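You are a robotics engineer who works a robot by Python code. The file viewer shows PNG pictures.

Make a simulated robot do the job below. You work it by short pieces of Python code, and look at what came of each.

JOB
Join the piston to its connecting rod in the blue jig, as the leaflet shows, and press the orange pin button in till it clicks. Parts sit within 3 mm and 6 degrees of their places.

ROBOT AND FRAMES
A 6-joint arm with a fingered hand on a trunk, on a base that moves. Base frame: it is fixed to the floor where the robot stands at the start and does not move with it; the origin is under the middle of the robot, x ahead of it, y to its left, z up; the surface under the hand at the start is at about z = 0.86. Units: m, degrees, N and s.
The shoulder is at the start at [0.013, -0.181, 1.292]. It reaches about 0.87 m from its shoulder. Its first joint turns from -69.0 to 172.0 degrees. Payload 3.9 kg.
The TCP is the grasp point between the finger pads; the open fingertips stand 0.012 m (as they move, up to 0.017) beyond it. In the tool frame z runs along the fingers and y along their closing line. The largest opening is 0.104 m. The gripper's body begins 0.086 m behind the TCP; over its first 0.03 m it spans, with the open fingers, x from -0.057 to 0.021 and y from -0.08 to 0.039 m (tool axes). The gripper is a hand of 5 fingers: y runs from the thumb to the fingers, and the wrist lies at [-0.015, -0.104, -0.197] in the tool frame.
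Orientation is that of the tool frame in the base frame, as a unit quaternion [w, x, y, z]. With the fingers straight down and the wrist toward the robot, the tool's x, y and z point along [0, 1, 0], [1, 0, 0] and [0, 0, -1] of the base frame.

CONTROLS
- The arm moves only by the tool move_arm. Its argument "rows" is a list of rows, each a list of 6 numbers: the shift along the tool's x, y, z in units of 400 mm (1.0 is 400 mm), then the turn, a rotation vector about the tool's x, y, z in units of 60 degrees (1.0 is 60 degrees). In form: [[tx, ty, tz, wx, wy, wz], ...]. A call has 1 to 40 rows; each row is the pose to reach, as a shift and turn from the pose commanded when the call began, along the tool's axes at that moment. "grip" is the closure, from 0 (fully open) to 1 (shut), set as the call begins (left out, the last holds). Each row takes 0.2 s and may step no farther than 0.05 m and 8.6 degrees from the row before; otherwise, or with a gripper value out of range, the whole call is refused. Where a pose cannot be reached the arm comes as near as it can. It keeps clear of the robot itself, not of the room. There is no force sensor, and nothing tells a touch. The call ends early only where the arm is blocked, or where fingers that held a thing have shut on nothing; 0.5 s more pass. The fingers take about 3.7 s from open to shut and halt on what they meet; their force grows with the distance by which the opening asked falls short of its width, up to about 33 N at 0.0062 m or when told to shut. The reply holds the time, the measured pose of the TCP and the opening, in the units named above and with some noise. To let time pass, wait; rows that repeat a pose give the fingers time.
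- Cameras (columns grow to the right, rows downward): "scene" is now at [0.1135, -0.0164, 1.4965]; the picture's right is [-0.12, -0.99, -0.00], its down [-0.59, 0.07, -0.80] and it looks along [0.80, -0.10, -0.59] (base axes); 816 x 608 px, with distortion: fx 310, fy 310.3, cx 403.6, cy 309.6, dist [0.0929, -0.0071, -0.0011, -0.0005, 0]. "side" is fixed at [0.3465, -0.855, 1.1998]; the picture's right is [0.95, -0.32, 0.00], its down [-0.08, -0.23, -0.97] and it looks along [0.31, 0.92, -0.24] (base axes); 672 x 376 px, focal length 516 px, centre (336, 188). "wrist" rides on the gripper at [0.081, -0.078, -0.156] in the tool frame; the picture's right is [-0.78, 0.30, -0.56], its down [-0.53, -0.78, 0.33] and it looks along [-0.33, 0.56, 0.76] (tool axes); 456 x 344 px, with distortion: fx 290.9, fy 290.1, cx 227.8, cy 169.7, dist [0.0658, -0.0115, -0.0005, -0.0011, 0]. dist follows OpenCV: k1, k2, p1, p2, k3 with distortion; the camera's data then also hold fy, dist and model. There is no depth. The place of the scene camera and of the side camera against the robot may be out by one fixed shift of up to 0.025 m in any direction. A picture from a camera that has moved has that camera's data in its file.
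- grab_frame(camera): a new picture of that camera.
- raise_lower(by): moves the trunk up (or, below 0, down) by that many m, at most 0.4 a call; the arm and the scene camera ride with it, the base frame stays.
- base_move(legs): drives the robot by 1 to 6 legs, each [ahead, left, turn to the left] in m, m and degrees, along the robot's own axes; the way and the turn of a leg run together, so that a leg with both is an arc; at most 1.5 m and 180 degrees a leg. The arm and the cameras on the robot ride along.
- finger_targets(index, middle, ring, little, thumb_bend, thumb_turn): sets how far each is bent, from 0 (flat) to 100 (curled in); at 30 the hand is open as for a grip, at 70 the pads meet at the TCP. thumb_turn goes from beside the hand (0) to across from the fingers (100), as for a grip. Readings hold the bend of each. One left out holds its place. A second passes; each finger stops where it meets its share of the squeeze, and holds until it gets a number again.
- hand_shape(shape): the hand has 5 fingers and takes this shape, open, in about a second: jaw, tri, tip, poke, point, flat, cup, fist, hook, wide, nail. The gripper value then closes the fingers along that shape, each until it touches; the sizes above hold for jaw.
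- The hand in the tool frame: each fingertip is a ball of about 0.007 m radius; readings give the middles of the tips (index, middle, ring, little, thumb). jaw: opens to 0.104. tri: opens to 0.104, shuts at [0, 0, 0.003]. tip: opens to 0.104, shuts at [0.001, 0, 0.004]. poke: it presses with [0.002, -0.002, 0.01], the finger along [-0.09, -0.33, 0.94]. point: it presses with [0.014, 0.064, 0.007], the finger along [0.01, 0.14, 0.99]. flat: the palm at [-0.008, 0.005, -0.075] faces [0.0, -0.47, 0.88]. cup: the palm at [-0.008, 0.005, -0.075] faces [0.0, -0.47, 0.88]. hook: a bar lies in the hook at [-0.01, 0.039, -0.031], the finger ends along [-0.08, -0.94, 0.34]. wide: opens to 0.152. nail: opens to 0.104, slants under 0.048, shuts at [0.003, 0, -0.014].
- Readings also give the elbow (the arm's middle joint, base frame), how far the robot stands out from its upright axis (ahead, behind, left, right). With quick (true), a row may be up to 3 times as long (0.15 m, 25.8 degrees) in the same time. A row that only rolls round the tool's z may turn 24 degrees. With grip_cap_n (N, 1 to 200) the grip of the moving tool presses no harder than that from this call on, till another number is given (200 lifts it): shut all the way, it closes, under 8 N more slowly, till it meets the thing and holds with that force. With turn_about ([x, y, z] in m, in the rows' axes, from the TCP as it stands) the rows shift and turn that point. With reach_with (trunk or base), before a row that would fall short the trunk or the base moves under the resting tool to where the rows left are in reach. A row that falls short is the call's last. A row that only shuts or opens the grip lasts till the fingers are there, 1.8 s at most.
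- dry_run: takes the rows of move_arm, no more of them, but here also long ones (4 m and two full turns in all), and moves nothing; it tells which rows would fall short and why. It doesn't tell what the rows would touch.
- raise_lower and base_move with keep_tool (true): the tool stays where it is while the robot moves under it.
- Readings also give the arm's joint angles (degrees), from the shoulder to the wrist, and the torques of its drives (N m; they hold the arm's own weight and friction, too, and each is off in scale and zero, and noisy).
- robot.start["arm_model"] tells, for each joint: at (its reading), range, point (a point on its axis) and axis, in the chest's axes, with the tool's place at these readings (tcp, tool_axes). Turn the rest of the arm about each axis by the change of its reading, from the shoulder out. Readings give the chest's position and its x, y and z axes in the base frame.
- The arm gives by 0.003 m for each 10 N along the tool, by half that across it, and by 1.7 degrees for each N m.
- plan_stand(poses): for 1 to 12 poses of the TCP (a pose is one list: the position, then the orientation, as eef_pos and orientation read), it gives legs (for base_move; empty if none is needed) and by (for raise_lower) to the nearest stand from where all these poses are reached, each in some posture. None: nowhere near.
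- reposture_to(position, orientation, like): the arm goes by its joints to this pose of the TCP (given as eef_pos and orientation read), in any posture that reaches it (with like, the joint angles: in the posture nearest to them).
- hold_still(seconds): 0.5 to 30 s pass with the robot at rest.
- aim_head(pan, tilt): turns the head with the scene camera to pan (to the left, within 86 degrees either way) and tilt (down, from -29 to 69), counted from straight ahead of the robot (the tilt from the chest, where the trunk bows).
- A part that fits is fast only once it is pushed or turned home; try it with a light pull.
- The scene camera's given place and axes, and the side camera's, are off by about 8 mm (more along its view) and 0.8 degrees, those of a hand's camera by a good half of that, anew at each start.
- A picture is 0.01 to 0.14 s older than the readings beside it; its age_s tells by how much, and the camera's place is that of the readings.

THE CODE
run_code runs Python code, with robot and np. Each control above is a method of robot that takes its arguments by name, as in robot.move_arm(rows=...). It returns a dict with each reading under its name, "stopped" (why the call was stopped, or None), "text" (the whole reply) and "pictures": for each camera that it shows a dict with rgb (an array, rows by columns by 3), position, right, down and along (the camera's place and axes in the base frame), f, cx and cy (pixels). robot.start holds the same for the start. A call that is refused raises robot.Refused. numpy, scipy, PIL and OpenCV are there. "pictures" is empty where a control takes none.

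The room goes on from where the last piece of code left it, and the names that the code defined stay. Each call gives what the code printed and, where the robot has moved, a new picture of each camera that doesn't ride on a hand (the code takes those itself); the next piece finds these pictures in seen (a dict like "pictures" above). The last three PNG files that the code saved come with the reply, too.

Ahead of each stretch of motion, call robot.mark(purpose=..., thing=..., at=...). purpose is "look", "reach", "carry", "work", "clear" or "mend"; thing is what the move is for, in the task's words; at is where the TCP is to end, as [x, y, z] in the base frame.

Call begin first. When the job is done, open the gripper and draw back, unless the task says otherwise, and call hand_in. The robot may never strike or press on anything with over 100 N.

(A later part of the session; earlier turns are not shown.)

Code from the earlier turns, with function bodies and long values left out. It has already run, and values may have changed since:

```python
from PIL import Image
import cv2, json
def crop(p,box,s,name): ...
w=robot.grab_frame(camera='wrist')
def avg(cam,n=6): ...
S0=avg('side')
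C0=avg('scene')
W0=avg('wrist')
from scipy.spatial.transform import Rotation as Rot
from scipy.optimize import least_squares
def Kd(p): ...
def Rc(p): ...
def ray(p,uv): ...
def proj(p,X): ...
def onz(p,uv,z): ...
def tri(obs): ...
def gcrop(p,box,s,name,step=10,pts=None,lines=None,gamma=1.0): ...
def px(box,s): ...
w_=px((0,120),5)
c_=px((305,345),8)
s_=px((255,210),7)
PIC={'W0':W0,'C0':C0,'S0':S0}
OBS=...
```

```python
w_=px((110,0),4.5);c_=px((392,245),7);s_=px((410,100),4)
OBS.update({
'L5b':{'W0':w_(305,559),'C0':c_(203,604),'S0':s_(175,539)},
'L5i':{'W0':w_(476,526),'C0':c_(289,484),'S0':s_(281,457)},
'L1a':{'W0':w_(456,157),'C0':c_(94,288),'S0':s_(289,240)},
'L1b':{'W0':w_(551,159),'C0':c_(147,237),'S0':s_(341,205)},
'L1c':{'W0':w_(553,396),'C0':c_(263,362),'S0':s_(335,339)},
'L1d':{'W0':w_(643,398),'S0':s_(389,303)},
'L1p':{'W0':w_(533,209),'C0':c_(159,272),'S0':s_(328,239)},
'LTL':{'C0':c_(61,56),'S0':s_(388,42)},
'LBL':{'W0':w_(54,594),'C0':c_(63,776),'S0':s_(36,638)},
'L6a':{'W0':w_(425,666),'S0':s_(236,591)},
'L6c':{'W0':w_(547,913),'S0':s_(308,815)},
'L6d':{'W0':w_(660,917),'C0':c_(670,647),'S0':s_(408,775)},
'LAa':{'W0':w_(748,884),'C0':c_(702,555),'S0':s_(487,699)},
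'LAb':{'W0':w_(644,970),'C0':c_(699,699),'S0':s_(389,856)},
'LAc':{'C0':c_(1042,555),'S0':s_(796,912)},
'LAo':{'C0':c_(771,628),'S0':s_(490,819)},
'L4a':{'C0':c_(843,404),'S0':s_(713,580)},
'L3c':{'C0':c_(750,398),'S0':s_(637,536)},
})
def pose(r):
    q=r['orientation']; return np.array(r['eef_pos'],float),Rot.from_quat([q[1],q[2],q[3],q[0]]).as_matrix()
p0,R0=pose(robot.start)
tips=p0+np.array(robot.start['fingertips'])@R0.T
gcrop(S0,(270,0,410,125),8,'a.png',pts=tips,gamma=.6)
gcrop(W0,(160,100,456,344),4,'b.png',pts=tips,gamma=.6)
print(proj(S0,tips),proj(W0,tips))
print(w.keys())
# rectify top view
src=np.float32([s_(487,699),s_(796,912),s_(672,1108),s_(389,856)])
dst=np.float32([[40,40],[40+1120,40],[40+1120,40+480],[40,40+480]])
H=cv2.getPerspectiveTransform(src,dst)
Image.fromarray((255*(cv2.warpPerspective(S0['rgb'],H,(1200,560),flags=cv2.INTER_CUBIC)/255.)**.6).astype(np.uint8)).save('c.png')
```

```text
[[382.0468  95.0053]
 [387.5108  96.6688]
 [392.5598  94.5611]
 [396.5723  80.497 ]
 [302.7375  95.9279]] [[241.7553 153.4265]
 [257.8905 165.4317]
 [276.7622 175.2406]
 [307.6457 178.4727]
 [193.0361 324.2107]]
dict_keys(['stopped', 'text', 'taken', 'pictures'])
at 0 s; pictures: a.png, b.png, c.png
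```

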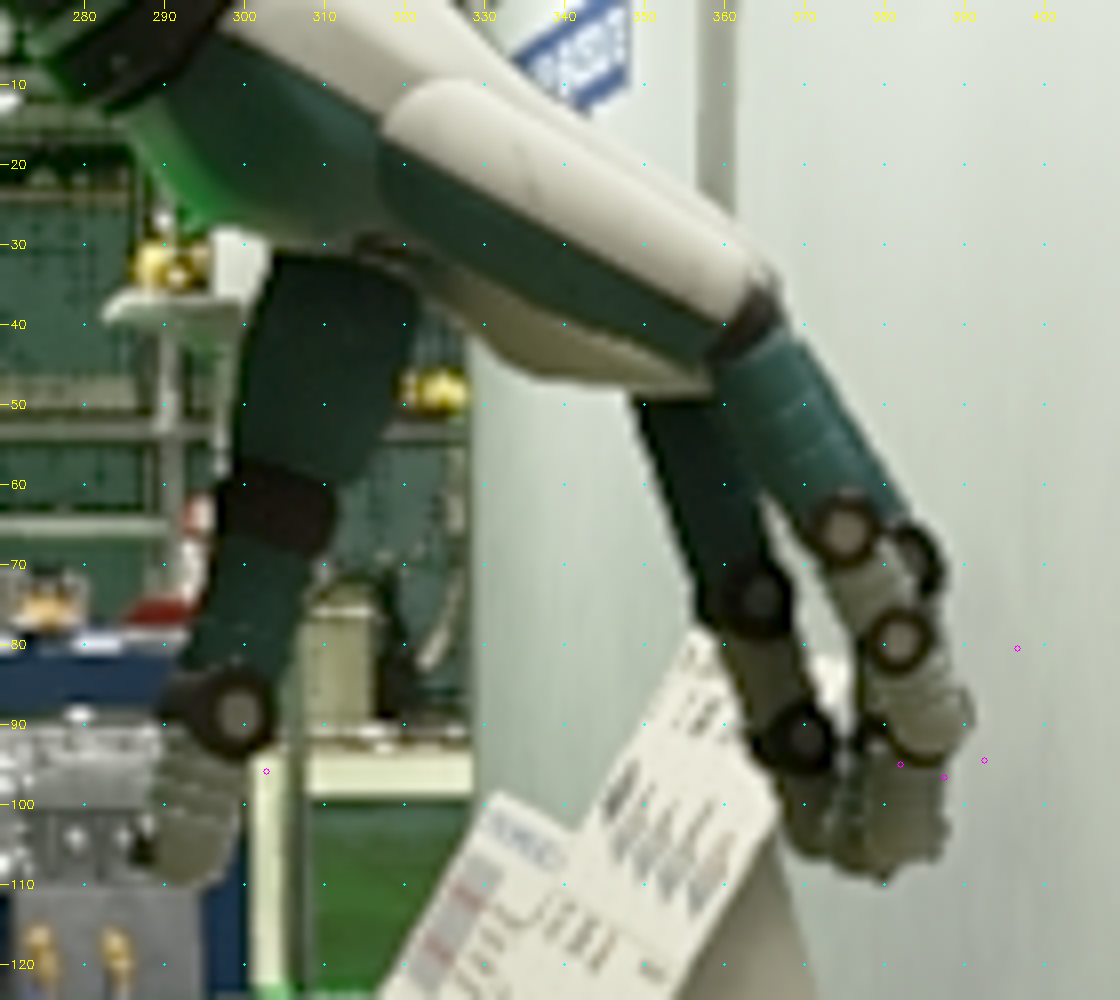

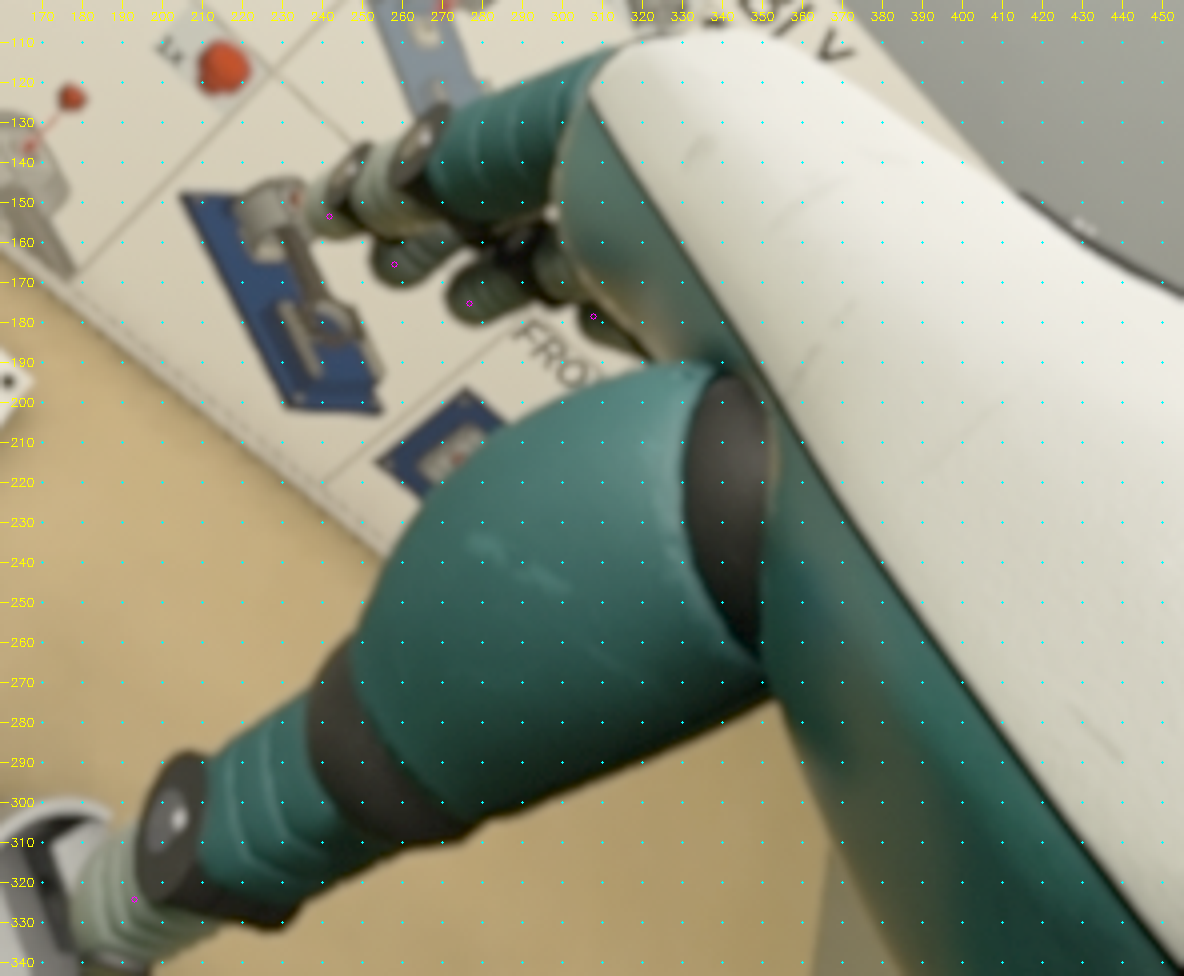

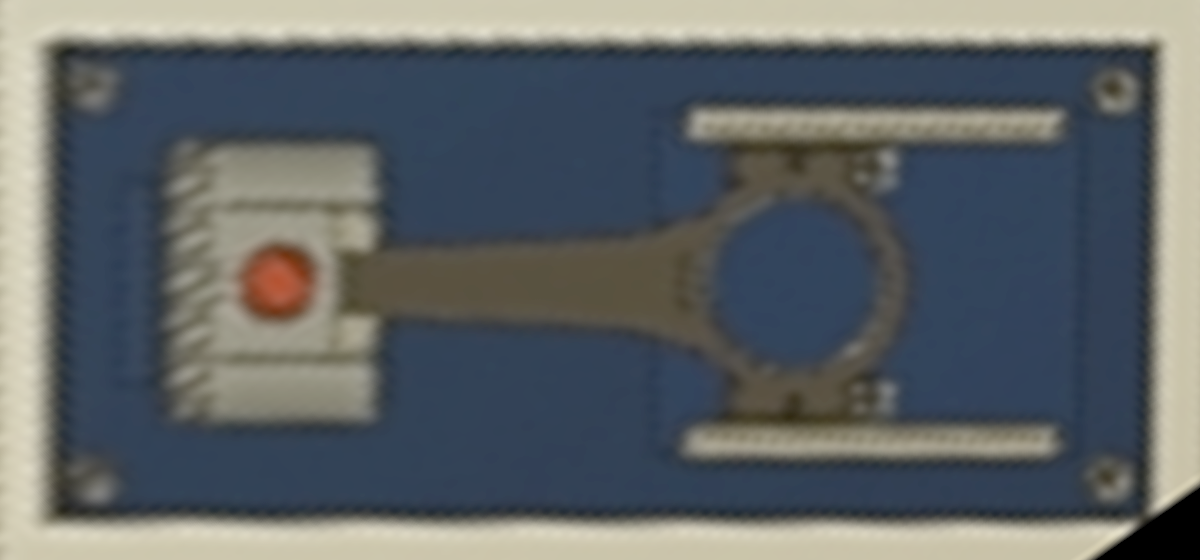

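```python
KIND={'W0':'wrist','C0':'scene','S0':'side'}
KNOWN=[] # (pic, X, uv, sigma_px)
s_=px((270,0),8); w_=px((160,100),4)
KNOWN+= [('S0',tips[4],s_(190,843),1.),('S0',tips[3],s_(928,722),1.),('S0',tips[0],s_(815,823),1.5)]
KNOWN+= [('W0',tips[1],w_(404,256),1.5),('W0',tips[2],w_(479,291),1.5),('W0',tips[0],w_(339,207),2)]
CAL=np.zeros(21); PD={}
def corr(p,kind,cal=None,d=None):
    cal=CAL if cal is None else cal
    i={'wrist':0,'scene':6,'side':12}[kind]
    R=Rc(p); q=dict(p)
    pos=np.array(p['position'])+R@cal[i:i+3]
    if kind!='wrist': pos=pos+cal[18:21]
    R=R@Rot.from_rotvec(cal[i+3:i+6]).as_matrix()
    if d is not None:
        pos=pos+d[:3]; R=Rot.from_rotvec(d[3:]).as_matrix()@R
    q['position']=pos;q['right'],q['down'],q['along']=R.T
    return q
def CP(n): return corr(PIC[n],KIND[n],CAL,PD.get(n))
LEVEL=[['jFR','jNR','jNL','jFL'],['tNL','tFL','tFR','tNR'],['rFL','rFR','rNR','rNL'],['tA','tB'],['pFL','pFR','pNR','pNL','hole']]
PT={}
def BA(verbose=True,sp=0.0003,sr=0.05):
    global CAL
    names=[k for k in OBS if len(OBS[k])>1]
    pics=[c for c in PIC if any(c in OBS[k] for k in names) or any(c==a[0] for a in KNOWN)]
    X0=np.array([PT[k] if k in PT else tri([(CP(c),np.array(uv)) for c,uv in OBS[k].items()])[0] for k in names])
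    idx={k:i for i,k in enumerate(names)}
    per={c:([idx[k] for k in names if c in OBS[k]],np.array([OBS[k][c] for k in names if c in OBS[k]])) for c in pics}
    sig=np.r_[[.003,.003,.004],[np.radians(.4)]*3,[.005,.005,.008],[np.radians(.7)]*3,[.005,.005,.008],[np.radians(.7)]*3,[.012]*3]
    sd=np.r_[[sp]*3,[np.radians(sr)]*3]
    n=len(pics)
    def res(x,rep=False):
        cal=x[:21];D=x[21:21+6*n].reshape(n,6);X=x[21+6*n:].reshape(-1,3);r=[cal/sig,(D/sd).ravel()]
        for j,c in enumerate(pics):
            p=corr(PIC[c],KIND[c],cal,D[j]); ii,uv=per[c]
            if len(ii):
                e=proj(p,X[ii])-uv; r.append(e.ravel()/.4)
                if rep: print(c,'rms',np.sqrt((e**2).mean()).round(2),[(names[i],a.round(1)) for i,a in zip(ii,e) if np.abs(a).max()>.9])
            for cc,Xk,u,s in KNOWN:
                if cc==c:
                    e=proj(p,Xk)[0]-u; r.append(e/s)
                    if rep: print('   known',c,e.round(1))
        for L in LEVEL:
            z=np.array([X[idx[k],2] for k in L if k in idx]); r.append((z-z.mean())/.0003)
        return np.concatenate(r)
    x0=np.r_[CAL,np.concatenate([PD.get(c,np.zeros(6)) for c in pics]),X0.ravel()]
    s=least_squares(res,x0,loss='soft_l1',f_scale=2,x_scale=1e-3,max_nfev=30)
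    CAL=s.x[:21].copy()
    for j,c in enumerate(pics): PD[c]=s.x[21+6*j:27+6*j].copy()
    for k,X in zip(names,s.x[21+6*n:].reshape(-1,3)): PT[k]=X.copy()
    cov=np.linalg.inv(s.jac.T@s.jac); sdv=np.sqrt(np.diag(cov))[21+6*n:].reshape(-1,3)
    if verbose:
        res(s.x,True); print('cal mm/deg',[(CAL[i:i+3]*1e3).round(1) if i%6==0 else np.degrees(CAL[i:i+3]).round(2) for i in range(0,21,3)])
        for k in names:
            if k[0]!='L': print(k,PT[k],(sdv[idx[k]]*1e3).round(1))
BA()
gcrop(S0,(290,280,370,360),13,'a.png',gamma=.7)
gcrop(C0,(220,322,305,385),13,'b.png',gamma=.6)
gcrop(S0,(322,180,410,220),13,'c.png',gamma=.5)
```

```text
W0 rms 0.15 []
   known W0 [-0.4 -0.3]
   known W0 [-0.2  1. ]
   known W0 [-0.2 -0.4]
C0 rms 0.18 []
S0 rms 0.17 []
   known S0 [-0.6  0.1]
   known S0 [ 0.6 -0.5]
   known S0 [0.7 0.7]
cal mm/deg [array([-2.2,  2.6,  2. ]), array([ 0.18,  0.19, -0.38]), array([-1.5, -4.9, -7.4]), array([-0.05,  0.67,  0.07]), array([ 0.8,  3. , -0.7]), array([-0.17,  0.49,  0.37]), array([ 6.8,  1.2, 16.3])]
tA [ 0.7228 -0.0917  0.8794] [2.1 1.8 2.6]
tB [ 0.7027 -0.1971  0.8794] [1.8 1.5 2.6]
pin [ 0.6974 -0.1106  0.919 ] [1.8 1.5 2.4]
btn [ 0.686  -0.1692  0.8855] [1.7 1.5 2.6]
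tNL [ 0.6813 -0.0754  0.8777] [1.9 1.8 2.6]
tFL [ 0.7327 -0.0853  0.8778] [2.2 1.9 2.6]
tFR [ 0.7093 -0.2072  0.8778] [1.8 1.5 2.6]
tNR [ 0.658  -0.1974  0.8778] [1.6 1.5 2.6]
jFR [ 0.601  -0.1563  0.8772] [1.5 1.5 2.6]
jNR [ 0.5033 -0.1375  0.8773] [1.6 1.6 2.6]
jNL [0.5523 0.1165 0.8772] [2.5 3.2 2.6]
jFL [0.6494 0.0973 0.8773] [2.6 3.1 2.6]
pFL [0.6135 0.0709 0.884 ] [2.4 2.8 2.6]
pFR [0.6055 0.032  0.8839] [2.2 2.5 2.6]
pNR [0.5685 0.0391 0.884 ] [2.1 2.6 2.6]
pNL [0.5759 0.0771 0.8841] [2.3 2.9 2.6]
hole [0.5919 0.0604 0.884 ] [2.3 2.7 2.6]
rFL [ 0.6135 -0.0492  0.9136] [1.6 1.8 2.3]
rFR [ 0.5957 -0.1425  0.9136] [1.4 1.4 2.3]
rNR [ 0.5145 -0.1271  0.9135] [1.5 1.5 2.3]
rNL [ 0.5318 -0.0332  0.9136] [1.8 2.1 2.3]
sNR [ 0.5115 -0.13    0.9029] [1.6 1.8 2.4]
at 0 s; pictures: a.png, b.png, c.png
```

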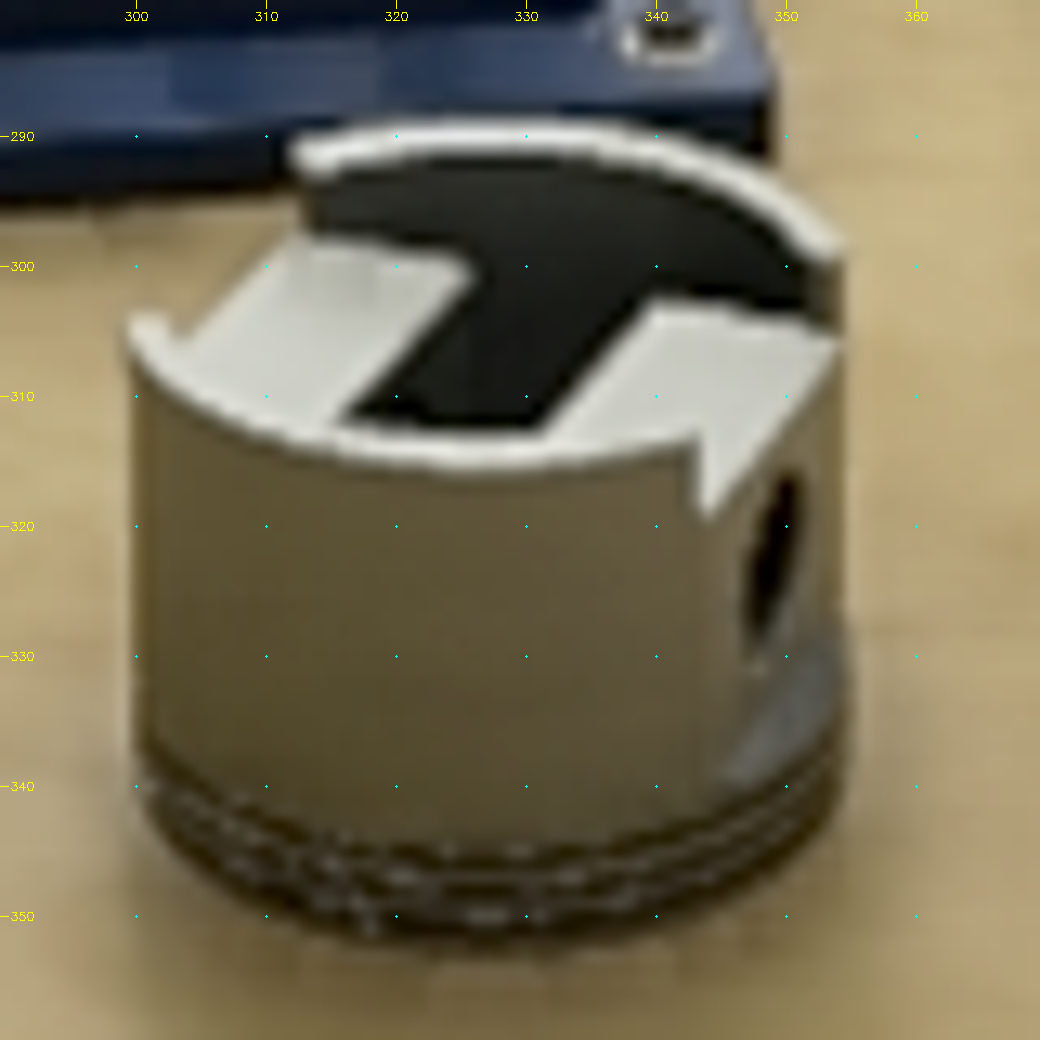

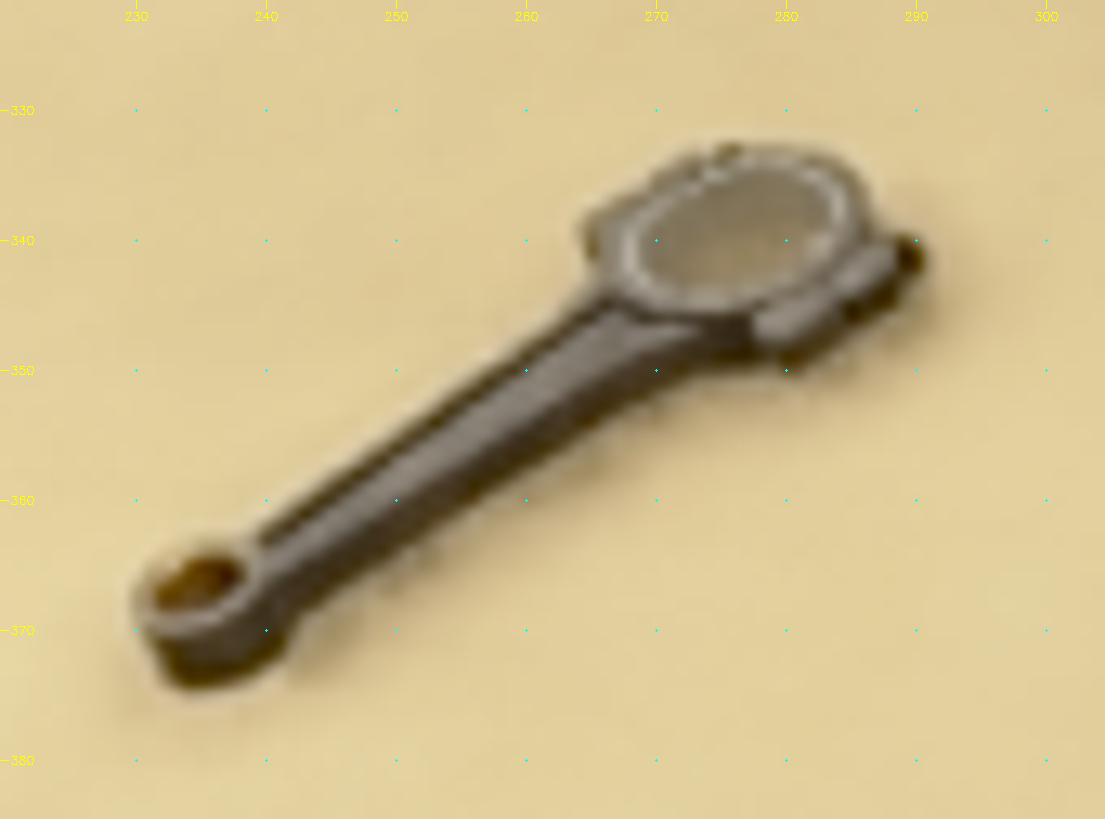

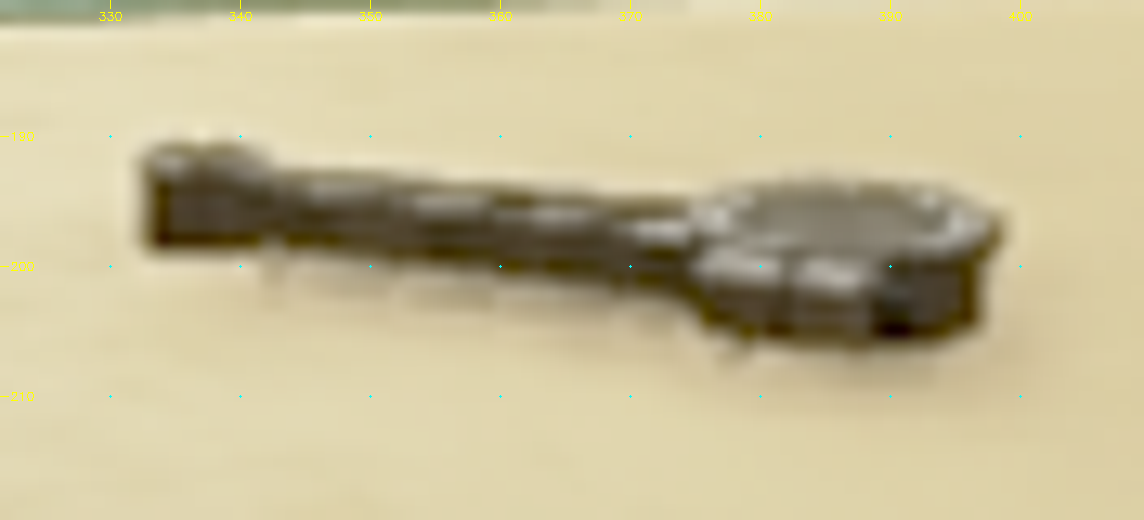

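```python
s_=px((290,280),13); w_=px((0,120),5)
S,C,W=CP('S0'),CP('C0'),CP('W0')
s7=px((255,210),7)
def zbelow(p,uv,xy):
    o,v=ray(p,uv); t=np.dot(np.array(xy)[:2]-o[:2],v[:2])/np.dot(v[:2],v[:2]); return (o+t*v)
print('table',zbelow(S,s7(918,600),PT['tNR']),zbelow(S,s7(1148,585),PT['tFR']))
c13=px((220,322),13); s13=px((322,180),13)
print('small',tri([(C,np.array(c13(197,585))),(S,np.array(s13(203,158)))]))
print('big',tri([(C,np.array(c13(737,226))),(S,np.array(s13(835,217)))]))
def pist_frame(x):
    h=x[3]; a=np.array([0,0,1.]);b=np.array([np.cos(h),np.sin(h),0]);return np.array(x[:3]),np.array([a,b,np.cross(a,b)]).T
def pres(x):
    o,M=pist_frame(x);F,hc,H,Hb,hb,G,Hp=x[4:]
    R=np.hypot(F,hc)
    L=[(S,(H,F,-hc),s_(700,442)),(S,(H,F,hc),s_(843,250)),(S,(H,-F,-hc),s_(128,330)),(S,(H,-F,hc),s_(292,146)),
       (S,(Hb,F,-hb),s_(706,521)),(S,(Hb,F,hb),s_(840,340)),(S,(Hb,-G/2,hb),s_(477,266)),(S,(Hb,G/2,hb),s_(652,298)),(S,(Hp,F,0),s_(772,565)),
       (W,(H,-F,hc),w_(740,1043)),(W,(H,F,hc),w_(940,914))]
    r=[proj(p,o+M@np.array(X))[0]-uv for p,X,uv in L]
    t=np.linspace(0,2*np.pi,720)
    q=proj(S,o+np.c_[0*t,R*np.cos(t),R*np.sin(t)]@M.T); q2=proj(S,o+np.c_[0*t+H,R*np.cos(t),R*np.sin(t)]@M.T)
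    r.append([q[:,1].max()-s_(0,940)[1],q2[:,1].max()-s_(0,468)[1],q2[:,1].min()-s_(0,120)[1],q2[:,0].min()-s_(127,0)[0],q2[:,0].max()-s_(846,0)[0]])
    return np.concatenate(r)
sol=least_squares(pres,[.53,-.29,.862,-.66,.029,.019,.054,.044,.018,.02,.029]); print(sol.x,np.degrees(sol.x[3]),np.hypot(*sol.x[4:6]),sol.fun.round(1))
PX=sol.x.copy()
def pist_lines(o,M,d=None):
    F,hc,H,Hb,hb,G,Hp=PX[4:] if d is None else d;R=np.hypot(F,hc);t=np.linspace(0,2*np.pi,60);al=np.arcsin(F/R);ta=np.linspace(-al,al,25)
    L=[np.c_[0*t,R*np.cos(t),R*np.sin(t)]]
    for s in(1,-1):
        L.append(np.c_[0*ta+H,R*np.sin(ta),s*R*np.cos(ta)])
        L.append(np.c_[Hp+.0085*np.cos(t),0*t+s*F,.0085*np.sin(t)])
        L.append(np.array([[H,s*F,hc],[.014,s*F,hc],[.014,s*F,-hc],[H,s*F,-hc]]))
        L.append(np.array([[Hb,s*F,hb],[Hb,s*G/2,hb],[Hb,s*G/2,-hb],[Hb,s*F,-hb],[Hb,s*F,hb]]))
    return [o+l@M.T for l in L]
o,M=pist_frame(PX)
gcrop(S,(290,280,370,360),11,'a.png',gamma=.7,lines=pist_lines(o,M))
gcrop(W,(120,285,220,344),10,'b.png',gamma=.7,lines=pist_lines(o,M))
gcrop(C,(470,380,530,440),12,'c.png',gamma=.7,lines=pist_lines(o,M))
print('table corners',[onz(C,uv,.862) for uv in [(57,480),(755,527),(596,315),(228,300)]])
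print({k:PT[k] for k in PT if k in('LTL','LBL','LAc')}, onz(C,(544.5,355.5),.862))
```

```text
table [ 0.6583 -0.1975  0.8631] [ 0.709  -0.2071  0.8629]
small (array([0.7734, 0.3586, 0.88  ]), [array([-0. ,  0.1]), array([ 0.1, -0.1])])
big (array([0.8711, 0.2719, 0.8815]), [array([-0. ,  0.4]), array([ 0.3, -0.3])])
[ 0.5367 -0.2851  0.8649 -0.71    0.0294  0.0203  0.0491  0.0401  0.0196  0.0189  0.0251] -40.67802849756678 0.03572194070963694 [-0.2 -0.7  0.1 -0.1 -0.1 -0.2  0.6  0.6 -0.5 -0.3  0.1 -0.3  0.1  0.4  0.1  0.3  0.   0.  -0.2  0.5 -0.1 -0.2 -0.  -0.2  0.6 -0.4  0.8]
table corners [array([0.5345, 0.599 , 0.862 ]), array([ 0.2937, -0.6576,  0.862 ]), array([ 0.8884, -0.7786,  0.862 ]), array([1.1333, 0.4872, 0.862 ])]
{'LTL': array([ 0.9175, -0.1106,  1.1256]), 'LBL': array([ 0.7681, -0.094 ,  0.8675]), 'LAc': array([ 0.7656, -0.4994,  0.9485])} [ 0.7239 -0.5146  0.862 ]
at 0 s; pictures: a.png, b.png, c.png
```

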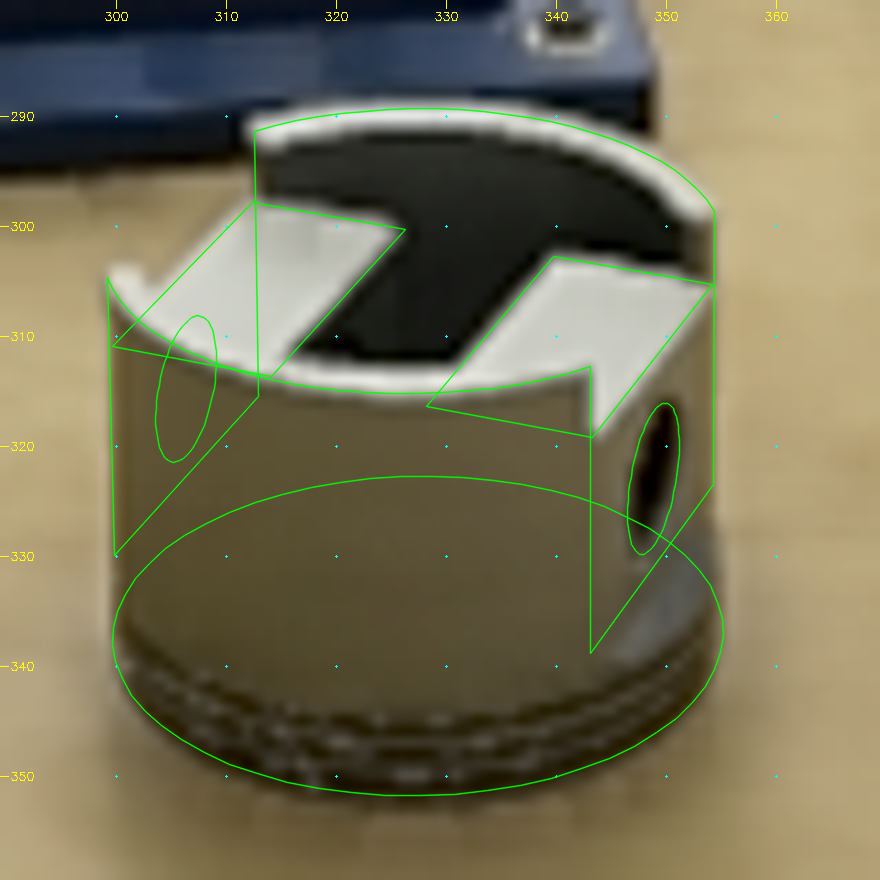

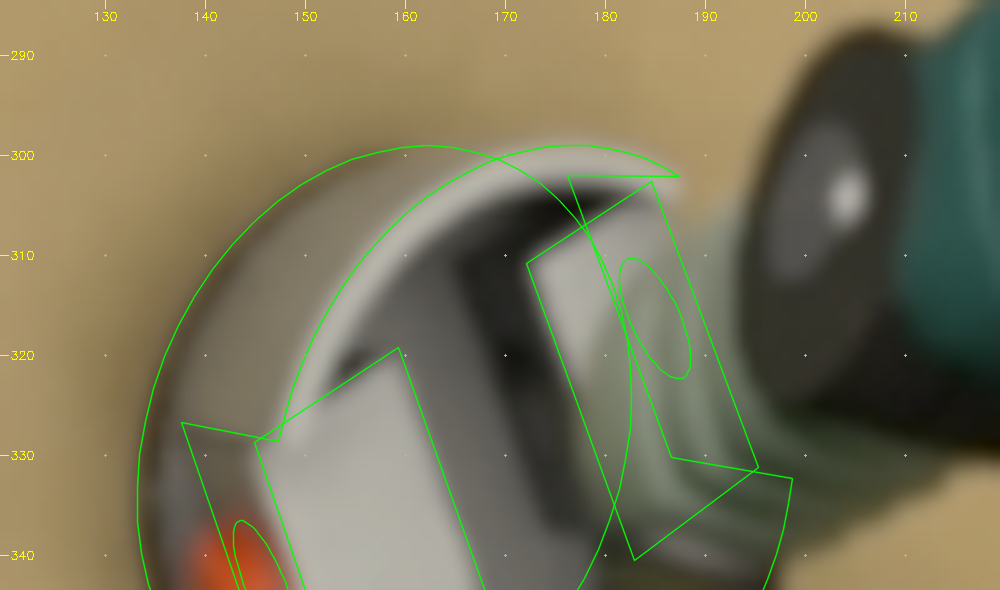

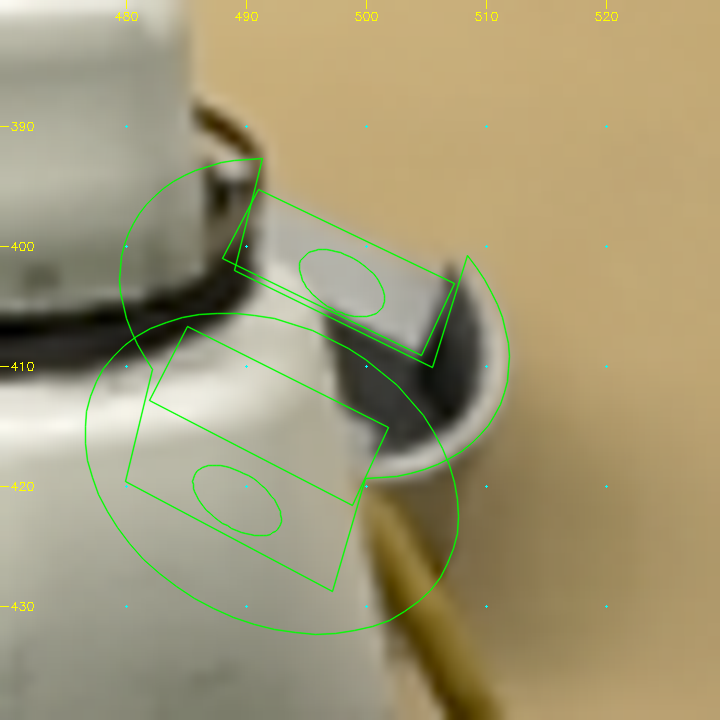

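```python
AM=robot.start['arm_model']; JI=[0,1,3,4,5,6]
Q0=np.array(AM['at'])[JI]; JR=np.array(AM['range'])[JI]; JP=np.array(AM['point'])[JI]; JA=np.array(AM['axis'])[JI]; JA/=np.linalg.norm(JA,axis=1)[:,None]
T0=np.array(AM['tcp']); TA=np.array(AM['tool_axes']).T
CH0=np.array(robot.start['chest position']); CA0=np.array(robot.start['chest axes']).T
def rod_(a,t):
    K=np.array([[0,-a[2],a[1]],[a[2],0,-a[0]],[-a[1],a[0],0]]);return np.eye(3)+np.sin(t)*K+(1-np.cos(t))*K@K
def fk(q):
    R=np.eye(3);t=np.zeros(3);ps=[];ax=[]
    for i in range(6):
        ps.append(R@JP[i]+t);ax.append(R@JA[i])
        Ri=rod_(JA[i],np.radians(q[i]-Q0[i])); t=t+R@(JP[i]-Ri@JP[i]); R=R@Ri
    return R@T0+t,R@TA,np.array(ps),np.array(ax)
print(CH0+CA0@fk(Q0)[0],CA0@fk(Q0)[1])
def rv(R): return cv2.Rodrigues(R)[0].ravel()
def ik(p,R,q,ch=CH0,ca=CA0,it=40,lim=True):
    p=ca.T@(p-ch);R=ca.T@R;q=np.array(q,float)
    for _ in range(it):
        t,Rr,ps,ax=fk(q);e=np.r_[p-t,.3*rv(R@Rr.T)]
        if np.linalg.norm(e)<2e-4: break
        J=np.r_[np.cross(ax,t-ps).T,.3*ax.T]
        dq=J.T@np.linalg.solve(J@J.T+1e-4*np.eye(6),e); m=np.abs(dq).max()
        if m>.4: dq*=.4/m
        q=q+np.degrees(dq)
        if lim:q=np.clip(q,JR[:,0],JR[:,1])
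    return q,np.linalg.norm(e)
rng=np.random.default_rng(0)
SEEDS=[Q0]+[np.array([a,b,70,c,d,e],float) for a,b in[(30,10),(70,70)] for c,e in[(0,0),(-90,90),(90,-90),(90,90),(-90,-90)] for d in(-70,70)]
def margin(q): return np.minimum(q-JR[:,0],JR[:,1]-q).min()
def allik(p,R,ch=CH0,ca=CA0):
    out=[]
    for s in SEEDS:
        q,e=ik(p,R,s,ch,ca,it=30)
        if e<1e-3 and not any(np.abs(q-o).max()<3 for o in out): out.append(q)
    return out
def Rz(d): return rod_([0,0,1],np.radians(d))
def Rx(d): return rod_([1,0,0],np.radians(d))
def Ry(d): return rod_([0,1,0],np.radians(d))
def stand(x,y,h,dz=0): return np.array([x,y,dz])+Rz(h)@CH0,Rz(h)@CA0
u=(PT['jNL']+PT['jFL']-PT['jNR']-PT['jFR']);u[2]=0;u/=np.linalg.norm(u); nrm=np.cross(u,[0,0,1]); print(u,nrm,np.degrees(np.arctan2(u[1],u[0])))
o0,M0=pist_frame(PX)
Z=np.array([0,0,1.])
M1=np.array([-u,Z,np.cross(-u,Z)]).T; o1=PT['hole']+Z*PX[4]+u*PX[10]
def gframe(sg,th,psi,pit=0):
    y=np.array([0,0,sg*1.]);z=-np.array([np.cos(np.radians(th)),np.sin(np.radians(th)),0]);return Rx(psi)@np.array([np.cross(y,z),y,z]).T@Rx(pit)
import time
t0=time.time()
g=np.array([.03,0,0])
for st in [(0,0,0),(.12,.0,-11),(.15,.2,-11)]:
  for sg in(1,-1):
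    for th in(30,50,70):
        G=gframe(sg,th,0)
        print(st,sg,th,[q.round(0) for q in allik(o0+M0@g,M0@G,*stand(*st))],'|',[q.round(0) for q in allik(o1+M1@g,M1@G,*stand(*st))])
print(time.time()-t0)
```

```text
[ 0.5806 -0.1785  1.1556] [[ 0.0004  1.      0.0005]
 [ 1.     -0.0003 -0.0004]
 [-0.0004  0.0005 -1.    ]]
[0.1884 0.9821 0.    ] [ 0.9821 -0.1884  0.    ] 79.13809797842691
(0, 0, 0) 1 30 [array([ 54.,  21.,  34.,  58., -97., -54.])] | []
(0, 0, 0) 1 50 [] | []
(0, 0, 0) 1 70 [] | []
(0, 0, 0) -1 30 [] | [array([ 19., -18.,  83.,  27., -50.,  23.])]
(0, 0, 0) -1 50 [] | [array([  23.,   -9.,   78., -161.,   55., -160.])]
(0, 0, 0) -1 70 [] | []
(0.12, 0.0, -11) 1 30 [array([  32.,   17.,   77.,   64., -108.,  -38.]), array([  34.,   23.,   52., -117.,  101.,  120.])] | [array([  49.,  -12.,   22., -131.,  108.,  -11.])]
(0.12, 0.0, -11) 1 50 [array([  47.,   16.,   42.,   67., -113.,  -42.]), array([  57.,   21.,    3., -124.,  104.,  108.])] | [array([  51.,  -16.,   30., -147.,  111.,    5.])]
(0.12, 0.0, -11) 1 70 [] | [array([  61.,  -20.,   16., -161.,  108.,   15.])]
(0.12, 0.0, -11) -1 30 [] | []
(0.12, 0.0, -11) -1 50 [] | []
(0.12, 0.0, -11) -1 70 [] | []
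(0.15, 0.2, -11) 1 30 [] | []
(0.15, 0.2, -11) 1 50 [] | []
(0.15, 0.2, -11) 1 70 [] | []
(0.15, 0.2, -11) -1 30 [] | [array([  1.,   4., 111.,  53., -64.,  21.])]
(0.15, 0.2, -11) -1 50 [] | [array([  4.,  -9., 115.,  25., -78.,  15.]), array([   5.,   13.,  101., -134.,   64., -167.])]
(0.15, 0.2, -11) -1 70 [] | [array([   8.,    4.,  110., -160.,   78., -170.])]
2.738602638244629
at 0 s; pictures: none, as the robot has not moved
```

```python
res=[]
t0=time.time()
for dist in(0.0,0.06,0.11):
  for lat in(-.2,-.1,0,.1):
    for h in(-11,0,15,30):
      xy=nrm*dist+u*lat
      for dz in(0,.05,-.06):
        st=stand(xy[0],xy[1],h,dz)
        for th in(35,45,55):
          for psi in(0,10,20):
            G=gframe(1,th,psi)
            qa,ea=ik(o0+M0@g,M0@G,[35,17,70,64,-100,-40],*st,it=15)
            if ea>1e-3: continue
            qb,eb=ik(o1+M1@g,M1@G,[45,-12,50,50,-108,-165],*st,it=15,lim=False)
            if eb>1e-3: continue
            res.append((round(min(margin(qa),margin(qb)),1),dist,lat,h,dz,th,psi,qa.round(0),qb.round(0)))
res.sort(key=lambda r:-r[0])
for r in res[:25]:print(r)
for ps in(0,10):
    print(ps)
    for r in [r for r in res if r[6]==ps][:6]:print(r)
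print('lat0')
for r in [r for r in res if r[2]==0][:10]:print(r)
print(time.time()-t0); print(M1@gframe(1,45,20))
```

```text
(np.float64(21.0), 0.11, 0.1, 30, 0.05, 45, 10, array([-11.,  65.,  48., 128., -94., -65.]), array([   2.,   38.,  104.,   87.,  -92., -144.]))
(np.float64(20.5), 0.11, -0.2, 30, 0.05, 45, 0, array([ -5.,  46.,  93.,  99., -64., -16.]), array([  48.,   -3.,   43.,   54.,  -94., -151.]))
(np.float64(20.0), 0.11, 0, 30, 0.05, 35, 10, array([-29.,  76.,  81., 139., -61., -59.]), array([  12.,   23.,   94.,   79.,  -95., -150.]))
(np.float64(19.4), 0.06, 0, 30, 0, 35, 20, array([ -7.,  69.,  72., 122., -84., -53.]), array([  17.,   26.,   97.,   76.,  -96., -151.]))
(np.float64(19.2), 0.06, -0.2, 30, 0, 45, 10, array([ 13.,  45.,  80.,  98., -84., -21.]), array([  51.,   -2.,   49.,   48.,  -96., -150.]))
(np.float64(19.0), 0.06, 0.1, 30, 0, 35, 10, array([-20.,  77.,  57., 139., -83., -67.]), array([   9.,   45.,   95.,  101.,  -91., -153.]))
(np.float64(18.7), 0.11, -0.2, 30, 0, 35, 10, array([ -4.,  52., 104.,  95., -68., -14.]), array([  37.,   -3.,   70.,   54.,  -96., -150.]))
(np.float64(18.5), 0.11, 0, 30, 0.05, 35, 20, array([-19.,  69.,  79., 125., -74., -58.]), array([   8.,   21.,  102.,   71.,  -92., -154.]))
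(np.float64(18.4), 0.06, -0.2, 30, 0, 55, 10, array([ 19.,  42.,  68., 102., -92., -22.]), array([  57.,   -4.,   41.,   39.,  -97., -145.]))
(np.float64(18.2), 0.11, -0.2, 30, 0, 35, 0, array([-12.,  57., 109.,  93., -53.,  -4.]), array([  42.,    0.,   60.,   63.,  -97., -148.]))
(np.float64(18.0), 0.06, -0.2, 30, 0, 45, 20, array([ 21.,  40.,  72.,  93., -97., -28.]), array([  45.,   -5.,   62.,   39.,  -95., -151.]))
(np.float64(18.0), 0.11, -0.2, 30, 0.05, 55, 0, array([  0.,  44.,  82., 108., -71., -20.]), array([  56.,   -5.,   31.,   46.,  -93., -147.]))
(np.float64(17.9), 0.11, 0.1, 30, 0, 45, 20, array([-15.,  72.,  57., 132., -97., -65.]), array([  -3.,   46.,  118.,   86.,  -84., -138.]))
(np.float64(17.8), 0.11, -0.1, 30, 0.05, 35, 10, array([-16.,  63.,  93., 114., -60., -36.]), array([  24.,    8.,   82.,   64.,  -97., -152.]))
(np.float64(17.6), 0.11, -0.2, 30, 0.05, 45, 10, array([  3.,  42.,  86.,  97., -78., -23.]), array([  41.,   -5.,   58.,   45.,  -94., -150.]))
(np.float64(17.5), 0.06, 0.1, 30, -0.06, 45, 10, array([-12.,  78.,  51., 139., -97., -58.]), array([  14.,   48.,  104.,  100.,  -97., -134.]))
(np.float64(17.1), 0.06, 0, 30, -0.06, 35, 20, array([-20.,  86.,  77., 142., -76., -57.]), array([  20.,   30.,  104.,   81.,  -98., -142.]))
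(np.float64(17.1), 0.11, -0.2, 30, 0, 35, 20, array([  4.,  47.,  98.,  94., -81., -22.]), array([  34.,   -6.,   77.,   44.,  -95., -154.]))
(np.float64(16.8), 0.11, 0.1, 30, 0.05, 45, 0, array([-23.,  69.,  52., 143., -83., -64.]), array([   7.,   37.,   95.,   94.,  -98., -142.]))
(np.float64(16.6), 0.06, 0.1, 30, 0, 35, 20, array([ -6.,  71.,  54., 123., -95., -68.]), array([   4.,   47.,  103.,   96.,  -84., -155.]))
(np.float64(16.5), 0.11, 0.1, 30, 0, 45, 10, array([-28.,  78.,  58., 147., -87., -66.]), array([   2.,   45.,  110.,   94.,  -90., -137.]))
(np.float64(16.5), 0.11, 0.1, 30, 0.05, 35, 10, array([-32.,  76.,  63., 146., -74., -74.]), array([  -0.,   42.,  100.,   97.,  -86., -156.]))
(np.float64(16.4), 0.06, -0.1, 30, 0.05, 45, 20, array([ 17.,  46.,  58.,  97., -99., -45.]), array([  30.,    5.,   78.,   47.,  -98., -153.]))
(np.float64(16.4), 0.11, 0, 30, 0, 35, 20, array([-33.,  87.,  83., 148., -65., -65.]), array([  10.,   24.,  109.,   75.,  -94., -146.]))
(np.float64(16.2), 0.06, -0.1, 30, 0, 35, 20, array([  3.,  58.,  82., 107., -84., -38.]), array([  29.,   10.,   85.,   60.,  -99., -153.]))
0
(np.float64(20.5), 0.11, -0.2, 30, 0.05, 45, 0, array([ -5.,  46.,  93.,  99., -64., -16.]), array([  48.,   -3.,   43.,   54.,  -94., -151.]))
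(np.float64(18.2), 0.11, -0.2, 30, 0, 35, 0, array([-12.,  57., 109.,  93., -53.,  -4.]), array([  42.,    0.,   60.,   63.,  -97., -148.]))
(np.float64(18.0), 0.11, -0.2, 30, 0.05, 55, 0, array([  0.,  44.,  82., 108., -71., -20.]), array([  56.,   -5.,   31.,   46.,  -93., -147.]))
(np.float64(16.8), 0.11, 0.1, 30, 0.05, 45, 0, array([-23.,  69.,  52., 143., -83., -64.]), array([   7.,   37.,   95.,   94.,  -98., -142.]))
(np.float64(16.1), 0.11, -0.1, 30, 0.05, 35, 0, array([-26.,  70.,  97., 122., -44., -33.]), array([  28.,   10.,   73.,   72.,  -99., -150.]))
(np.float64(15.4), 0.06, -0.2, 30, -0.06, 35, 0, array([ -2.,  62., 105.,  99., -60.,  -3.]), array([  52.,    3.,   52.,   66., -100., -147.]))
10
(np.float64(21.0), 0.11, 0.1, 30, 0.05, 45, 10, array([-11.,  65.,  48., 128., -94., -65.]), array([   2.,   38.,  104.,   87.,  -92., -144.]))
(np.float64(20.0), 0.11, 0, 30, 0.05, 35, 10, array([-29.,  76.,  81., 139., -61., -59.]), array([  12.,   23.,   94.,   79.,  -95., -150.]))
(np.float64(19.2), 0.06, -0.2, 30, 0, 45, 10, array([ 13.,  45.,  80.,  98., -84., -21.]), array([  51.,   -2.,   49.,   48.,  -96., -150.]))
(np.float64(19.0), 0.06, 0.1, 30, 0, 35, 10, array([-20.,  77.,  57., 139., -83., -67.]), array([   9.,   45.,   95.,  101.,  -91., -153.]))
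(np.float64(18.7), 0.11, -0.2, 30, 0, 35, 10, array([ -4.,  52., 104.,  95., -68., -14.]), array([  37.,   -3.,   70.,   54.,  -96., -150.]))
(np.float64(18.4), 0.06, -0.2, 30, 0, 55, 10, array([ 19.,  42.,  68., 102., -92., -22.]), array([  57.,   -4.,   41.,   39.,  -97., -145.]))
lat0
(np.float64(20.0), 0.11, 0, 30, 0.05, 35, 10, array([-29.,  76.,  81., 139., -61., -59.]), array([  12.,   23.,   94.,   79.,  -95., -150.]))
(np.float64(19.4), 0.06, 0, 30, 0, 35, 20, array([ -7.,  69.,  72., 122., -84., -53.]), array([  17.,   26.,   97.,   76.,  -96., -151.]))
(np.float64(18.5), 0.11, 0, 30, 0.05, 35, 20, array([-19.,  69.,  79., 125., -74., -58.]), array([   8.,   21.,  102.,   71.,  -92., -154.]))
(np.float64(17.1), 0.06, 0, 30, -0.06, 35, 20, array([-20.,  86.,  77., 142., -76., -57.]), array([  20.,   30.,  104.,   81.,  -98., -142.]))
(np.float64(16.4), 0.11, 0, 30, 0, 35, 20, array([-33.,  87.,  83., 148., -65., -65.]), array([  10.,   24.,  109.,   75.,  -94., -146.]))
(np.float64(16.0), 0.06, 0, 30, 0, 35, 10, array([-20.,  77.,  75., 136., -69., -54.]), array([  21.,   27.,   89.,   84.,  -99., -148.]))
(np.float64(15.9), 0.06, 0, 30, 0.05, 35, 10, array([ -9.,  65.,  69., 121., -76., -53.]), array([  21.,   24.,   81.,   79.,  -97., -156.]))
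(np.float64(15.3), 0.11, 0, 30, 0.05, 45, 20, array([ -5.,  60.,  66., 117., -91., -53.]), array([  11.,   16.,  104.,   59., -100., -145.]))
(np.float64(13.6), 0.06, 0, 30, 0.05, 35, 20, array([  1.,  59.,  63., 110., -89., -57.]), array([  16.,   23.,   90.,   73.,  -93., -158.]))
(np.float64(13.3), 0.0, 0, 30, -0.06, 35, 20, array([  17.,   64.,   59.,  108., -102.,  -49.]), array([  30.,   29.,   88.,   80., -101., -150.]))
2.602283239364624
[[ 0.1043 -0.9229  0.3708]
 [-0.74    0.1771  0.6489]
 [-0.6645 -0.342  -0.6645]]
at 0 s; pictures: none, as the robot has not moved
```

```python
for uv in[(33,148),(50,275),(55,330),(45,240)]:
    o,v=ray(S,uv); t=-np.dot(o[:2],v[:2])/np.dot(v[:2],v[:2]); print(uv,o+t*v,np.linalg.norm((o+t*v)[:2]))
def Rdown(yaw): return Rz(yaw)@np.array([[0,1,0],[1,0,0],[0,0,-1.]]).T
rs=np.array([.7734,.3586,.881]);rb=np.array([.8711,.2719,.881]); rd=(rb-rs)/np.linalg.norm(rb-rs)
prod=rs+rd*.078
res=[]
for dist in(0.09,0.12,.15):
  for lat in(0,.05,.1,.15):
    for h in(10,20,30,40):
      xy=nrm*dist+u*lat
      qr,er=ik(prod,Rdown(48.4),[60,0,40,0,-70,0],*stand(xy[0],xy[1],h,0),it=25)
      for dz in(0,):
        st=stand(xy[0],xy[1],h,dz)
        for th in(40,45):
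          for psi in(10,15):
            G=gframe(1,th,psi)
            qa,ea=ik(o0+M0@g,M0@G,[0,57,70,110,-90,-50],*st,it=15)
            if ea>1e-3: continue
            qb,eb=ik(o1+M1@g,M1@G,[15,22,90,80,-98,-150],*st,it=15,lim=False)
            if eb>1e-3: continue
            res.append((round(min(margin(qa),margin(qb)),1),dist,lat,h,th,psi,qa.round(0),qb.round(0),qr.round(0) if er<1e-3 else None))
res.sort(key=lambda r:-r[0])
for r in [r for r in res if r[-1] is not None][:30]:print(r)
def quat(R):
    q=Rot.from_matrix(R).as_quat(); return [float(q[3]),float(q[0]),float(q[1]),float(q[2])]
G=gframe(1,45,10)
poses=[list(map(float,p))+quat(R) for p,R in[(o0+M0@g,M0@G),(o1+M1@g,M1@G),(prod,Rdown(48.4)),(PT['pin'],Rdown(0)),(PT['hole']+Z*.12,Rdown(0))]]
print(robot.plan_stand(poses=poses)['text'])
```

```text
(33, 148) [0.1689 0.035  1.0814] 0.1725128829477954
(50, 275) [0.1661 0.035  0.8724] 0.1697378478258235
(55, 330) [0.1613 0.0348 0.7741] 0.16503993600738348
(45, 240) [0.1665 0.035  0.9326] 0.1701043763618481
(np.float64(21.1), 0.15, 0.15, 20, 40, 15, array([-15.,  74.,  65., 130., -92., -65.]), array([   0.,   40.,  117.,   90.,  -94., -145.]), array([ 53., -13.,  37.,   6., -56., -22.]))
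(np.float64(19.9), 0.09, 0.15, 30, 40, 10, array([-17.,  74.,  45., 137., -95., -71.]), array([  -4.,   58.,  104.,  109.,  -81., -152.]), array([ 64.,   1.,  18.,  16., -47., -27.]))
(np.float64(19.6), 0.12, 0.15, 30, 45, 10, array([-25.,  75.,  48., 144., -95., -71.]), array([  -9.,   61.,  113.,  106.,  -76., -143.]), array([ 50.,  -1.,  44.,  12., -59., -21.]))
(np.float64(18.2), 0.15, 0.15, 20, 40, 10, array([-21.,  77.,  66., 137., -86., -65.]), array([   2.,   39.,  113.,   94.,  -97., -143.]), array([ 53., -13.,  37.,   6., -56., -22.]))
(np.float64(15.3), 0.12, 0.15, 30, 45, 15, array([ -19.,   73.,   47.,  136., -100.,  -71.]), array([ -13.,   64.,  117.,  104.,  -70., -144.]), array([ 50.,  -1.,  44.,  12., -59., -21.]))
(np.float64(14.8), 0.09, 0.15, 30, 40, 15, array([ -10.,   72.,   44.,  128., -100.,  -72.]), array([  -8.,   61.,  108.,  107.,  -75., -153.]), array([ 64.,   1.,  18.,  16., -47., -27.]))
(np.float64(14.5), 0.12, 0.15, 30, 40, 15, array([-34.,  80.,  54., 149., -89., -78.]), array([ -15.,   66.,  115.,  110.,  -67., -152.]), array([ 50.,  -1.,  44.,  12., -59., -21.]))
(np.float64(13.9), 0.15, 0.15, 20, 45, 10, array([-11.,  70.,  60., 129., -96., -60.]), array([   4.,   36.,  115.,   89., -101., -138.]), array([ 53., -13.,  37.,   6., -56., -22.]))
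(np.float64(13.5), 0.15, 0.15, 20, 45, 15, array([  -6.,   68.,   59.,  122., -101.,  -61.]), array([   2.,   37.,  118.,   85.,  -99., -139.]), array([ 53., -13.,  37.,   6., -56., -22.]))
(np.float64(9.4), 0.15, 0.15, 30, 45, 15, array([-40.,  81.,  56., 155., -90., -79.]), array([ -20.,   70.,  123.,  105.,  -61., -143.]), array([ 44.,  -3.,  56.,   9., -64., -18.]))
(np.float64(7.7), 0.09, 0.15, 30, 45, 10, array([   1.,   68.,   33.,  120., -107.,  -69.]), array([  -3.,   57.,  106.,  104.,  -84., -145.]), array([ 64.,   1.,  18.,  16., -47., -27.]))
(np.float64(5.6), 0.09, 0.1, 40, 45, 15, array([-40.,  79.,  46., 158., -93., -78.]), array([ -24.,   82.,  113.,  120.,  -50., -150.]), array([ 61.,   8.,  23.,  16., -48., -21.]))
(np.float64(5.6), 0.12, 0.15, 30, 40, 10, array([-41.,  83.,  54., 158., -86., -79.]), array([ -11.,   63.,  111.,  112.,  -73., -151.]), array([ 50.,  -1.,  44.,  12., -59., -21.]))
(np.float64(1.8), 0.09, 0.15, 30, 45, 15, array([  11.,   65.,   27.,  108., -113.,  -73.]), array([  -6.,   59.,  111.,  102.,  -78., -146.]), array([ 64.,   1.,  18.,  16., -47., -27.]))
(np.float64(1.1), 0.15, 0.15, 30, 45, 10, array([-47.,  83.,  55., 163., -87., -80.]), array([ -16.,   66.,  119.,  108.,  -68., -142.]), array([ 44.,  -3.,  56.,   9., -64., -18.]))
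legs: None
by: None
at 0 s; pictures: scene, side
```

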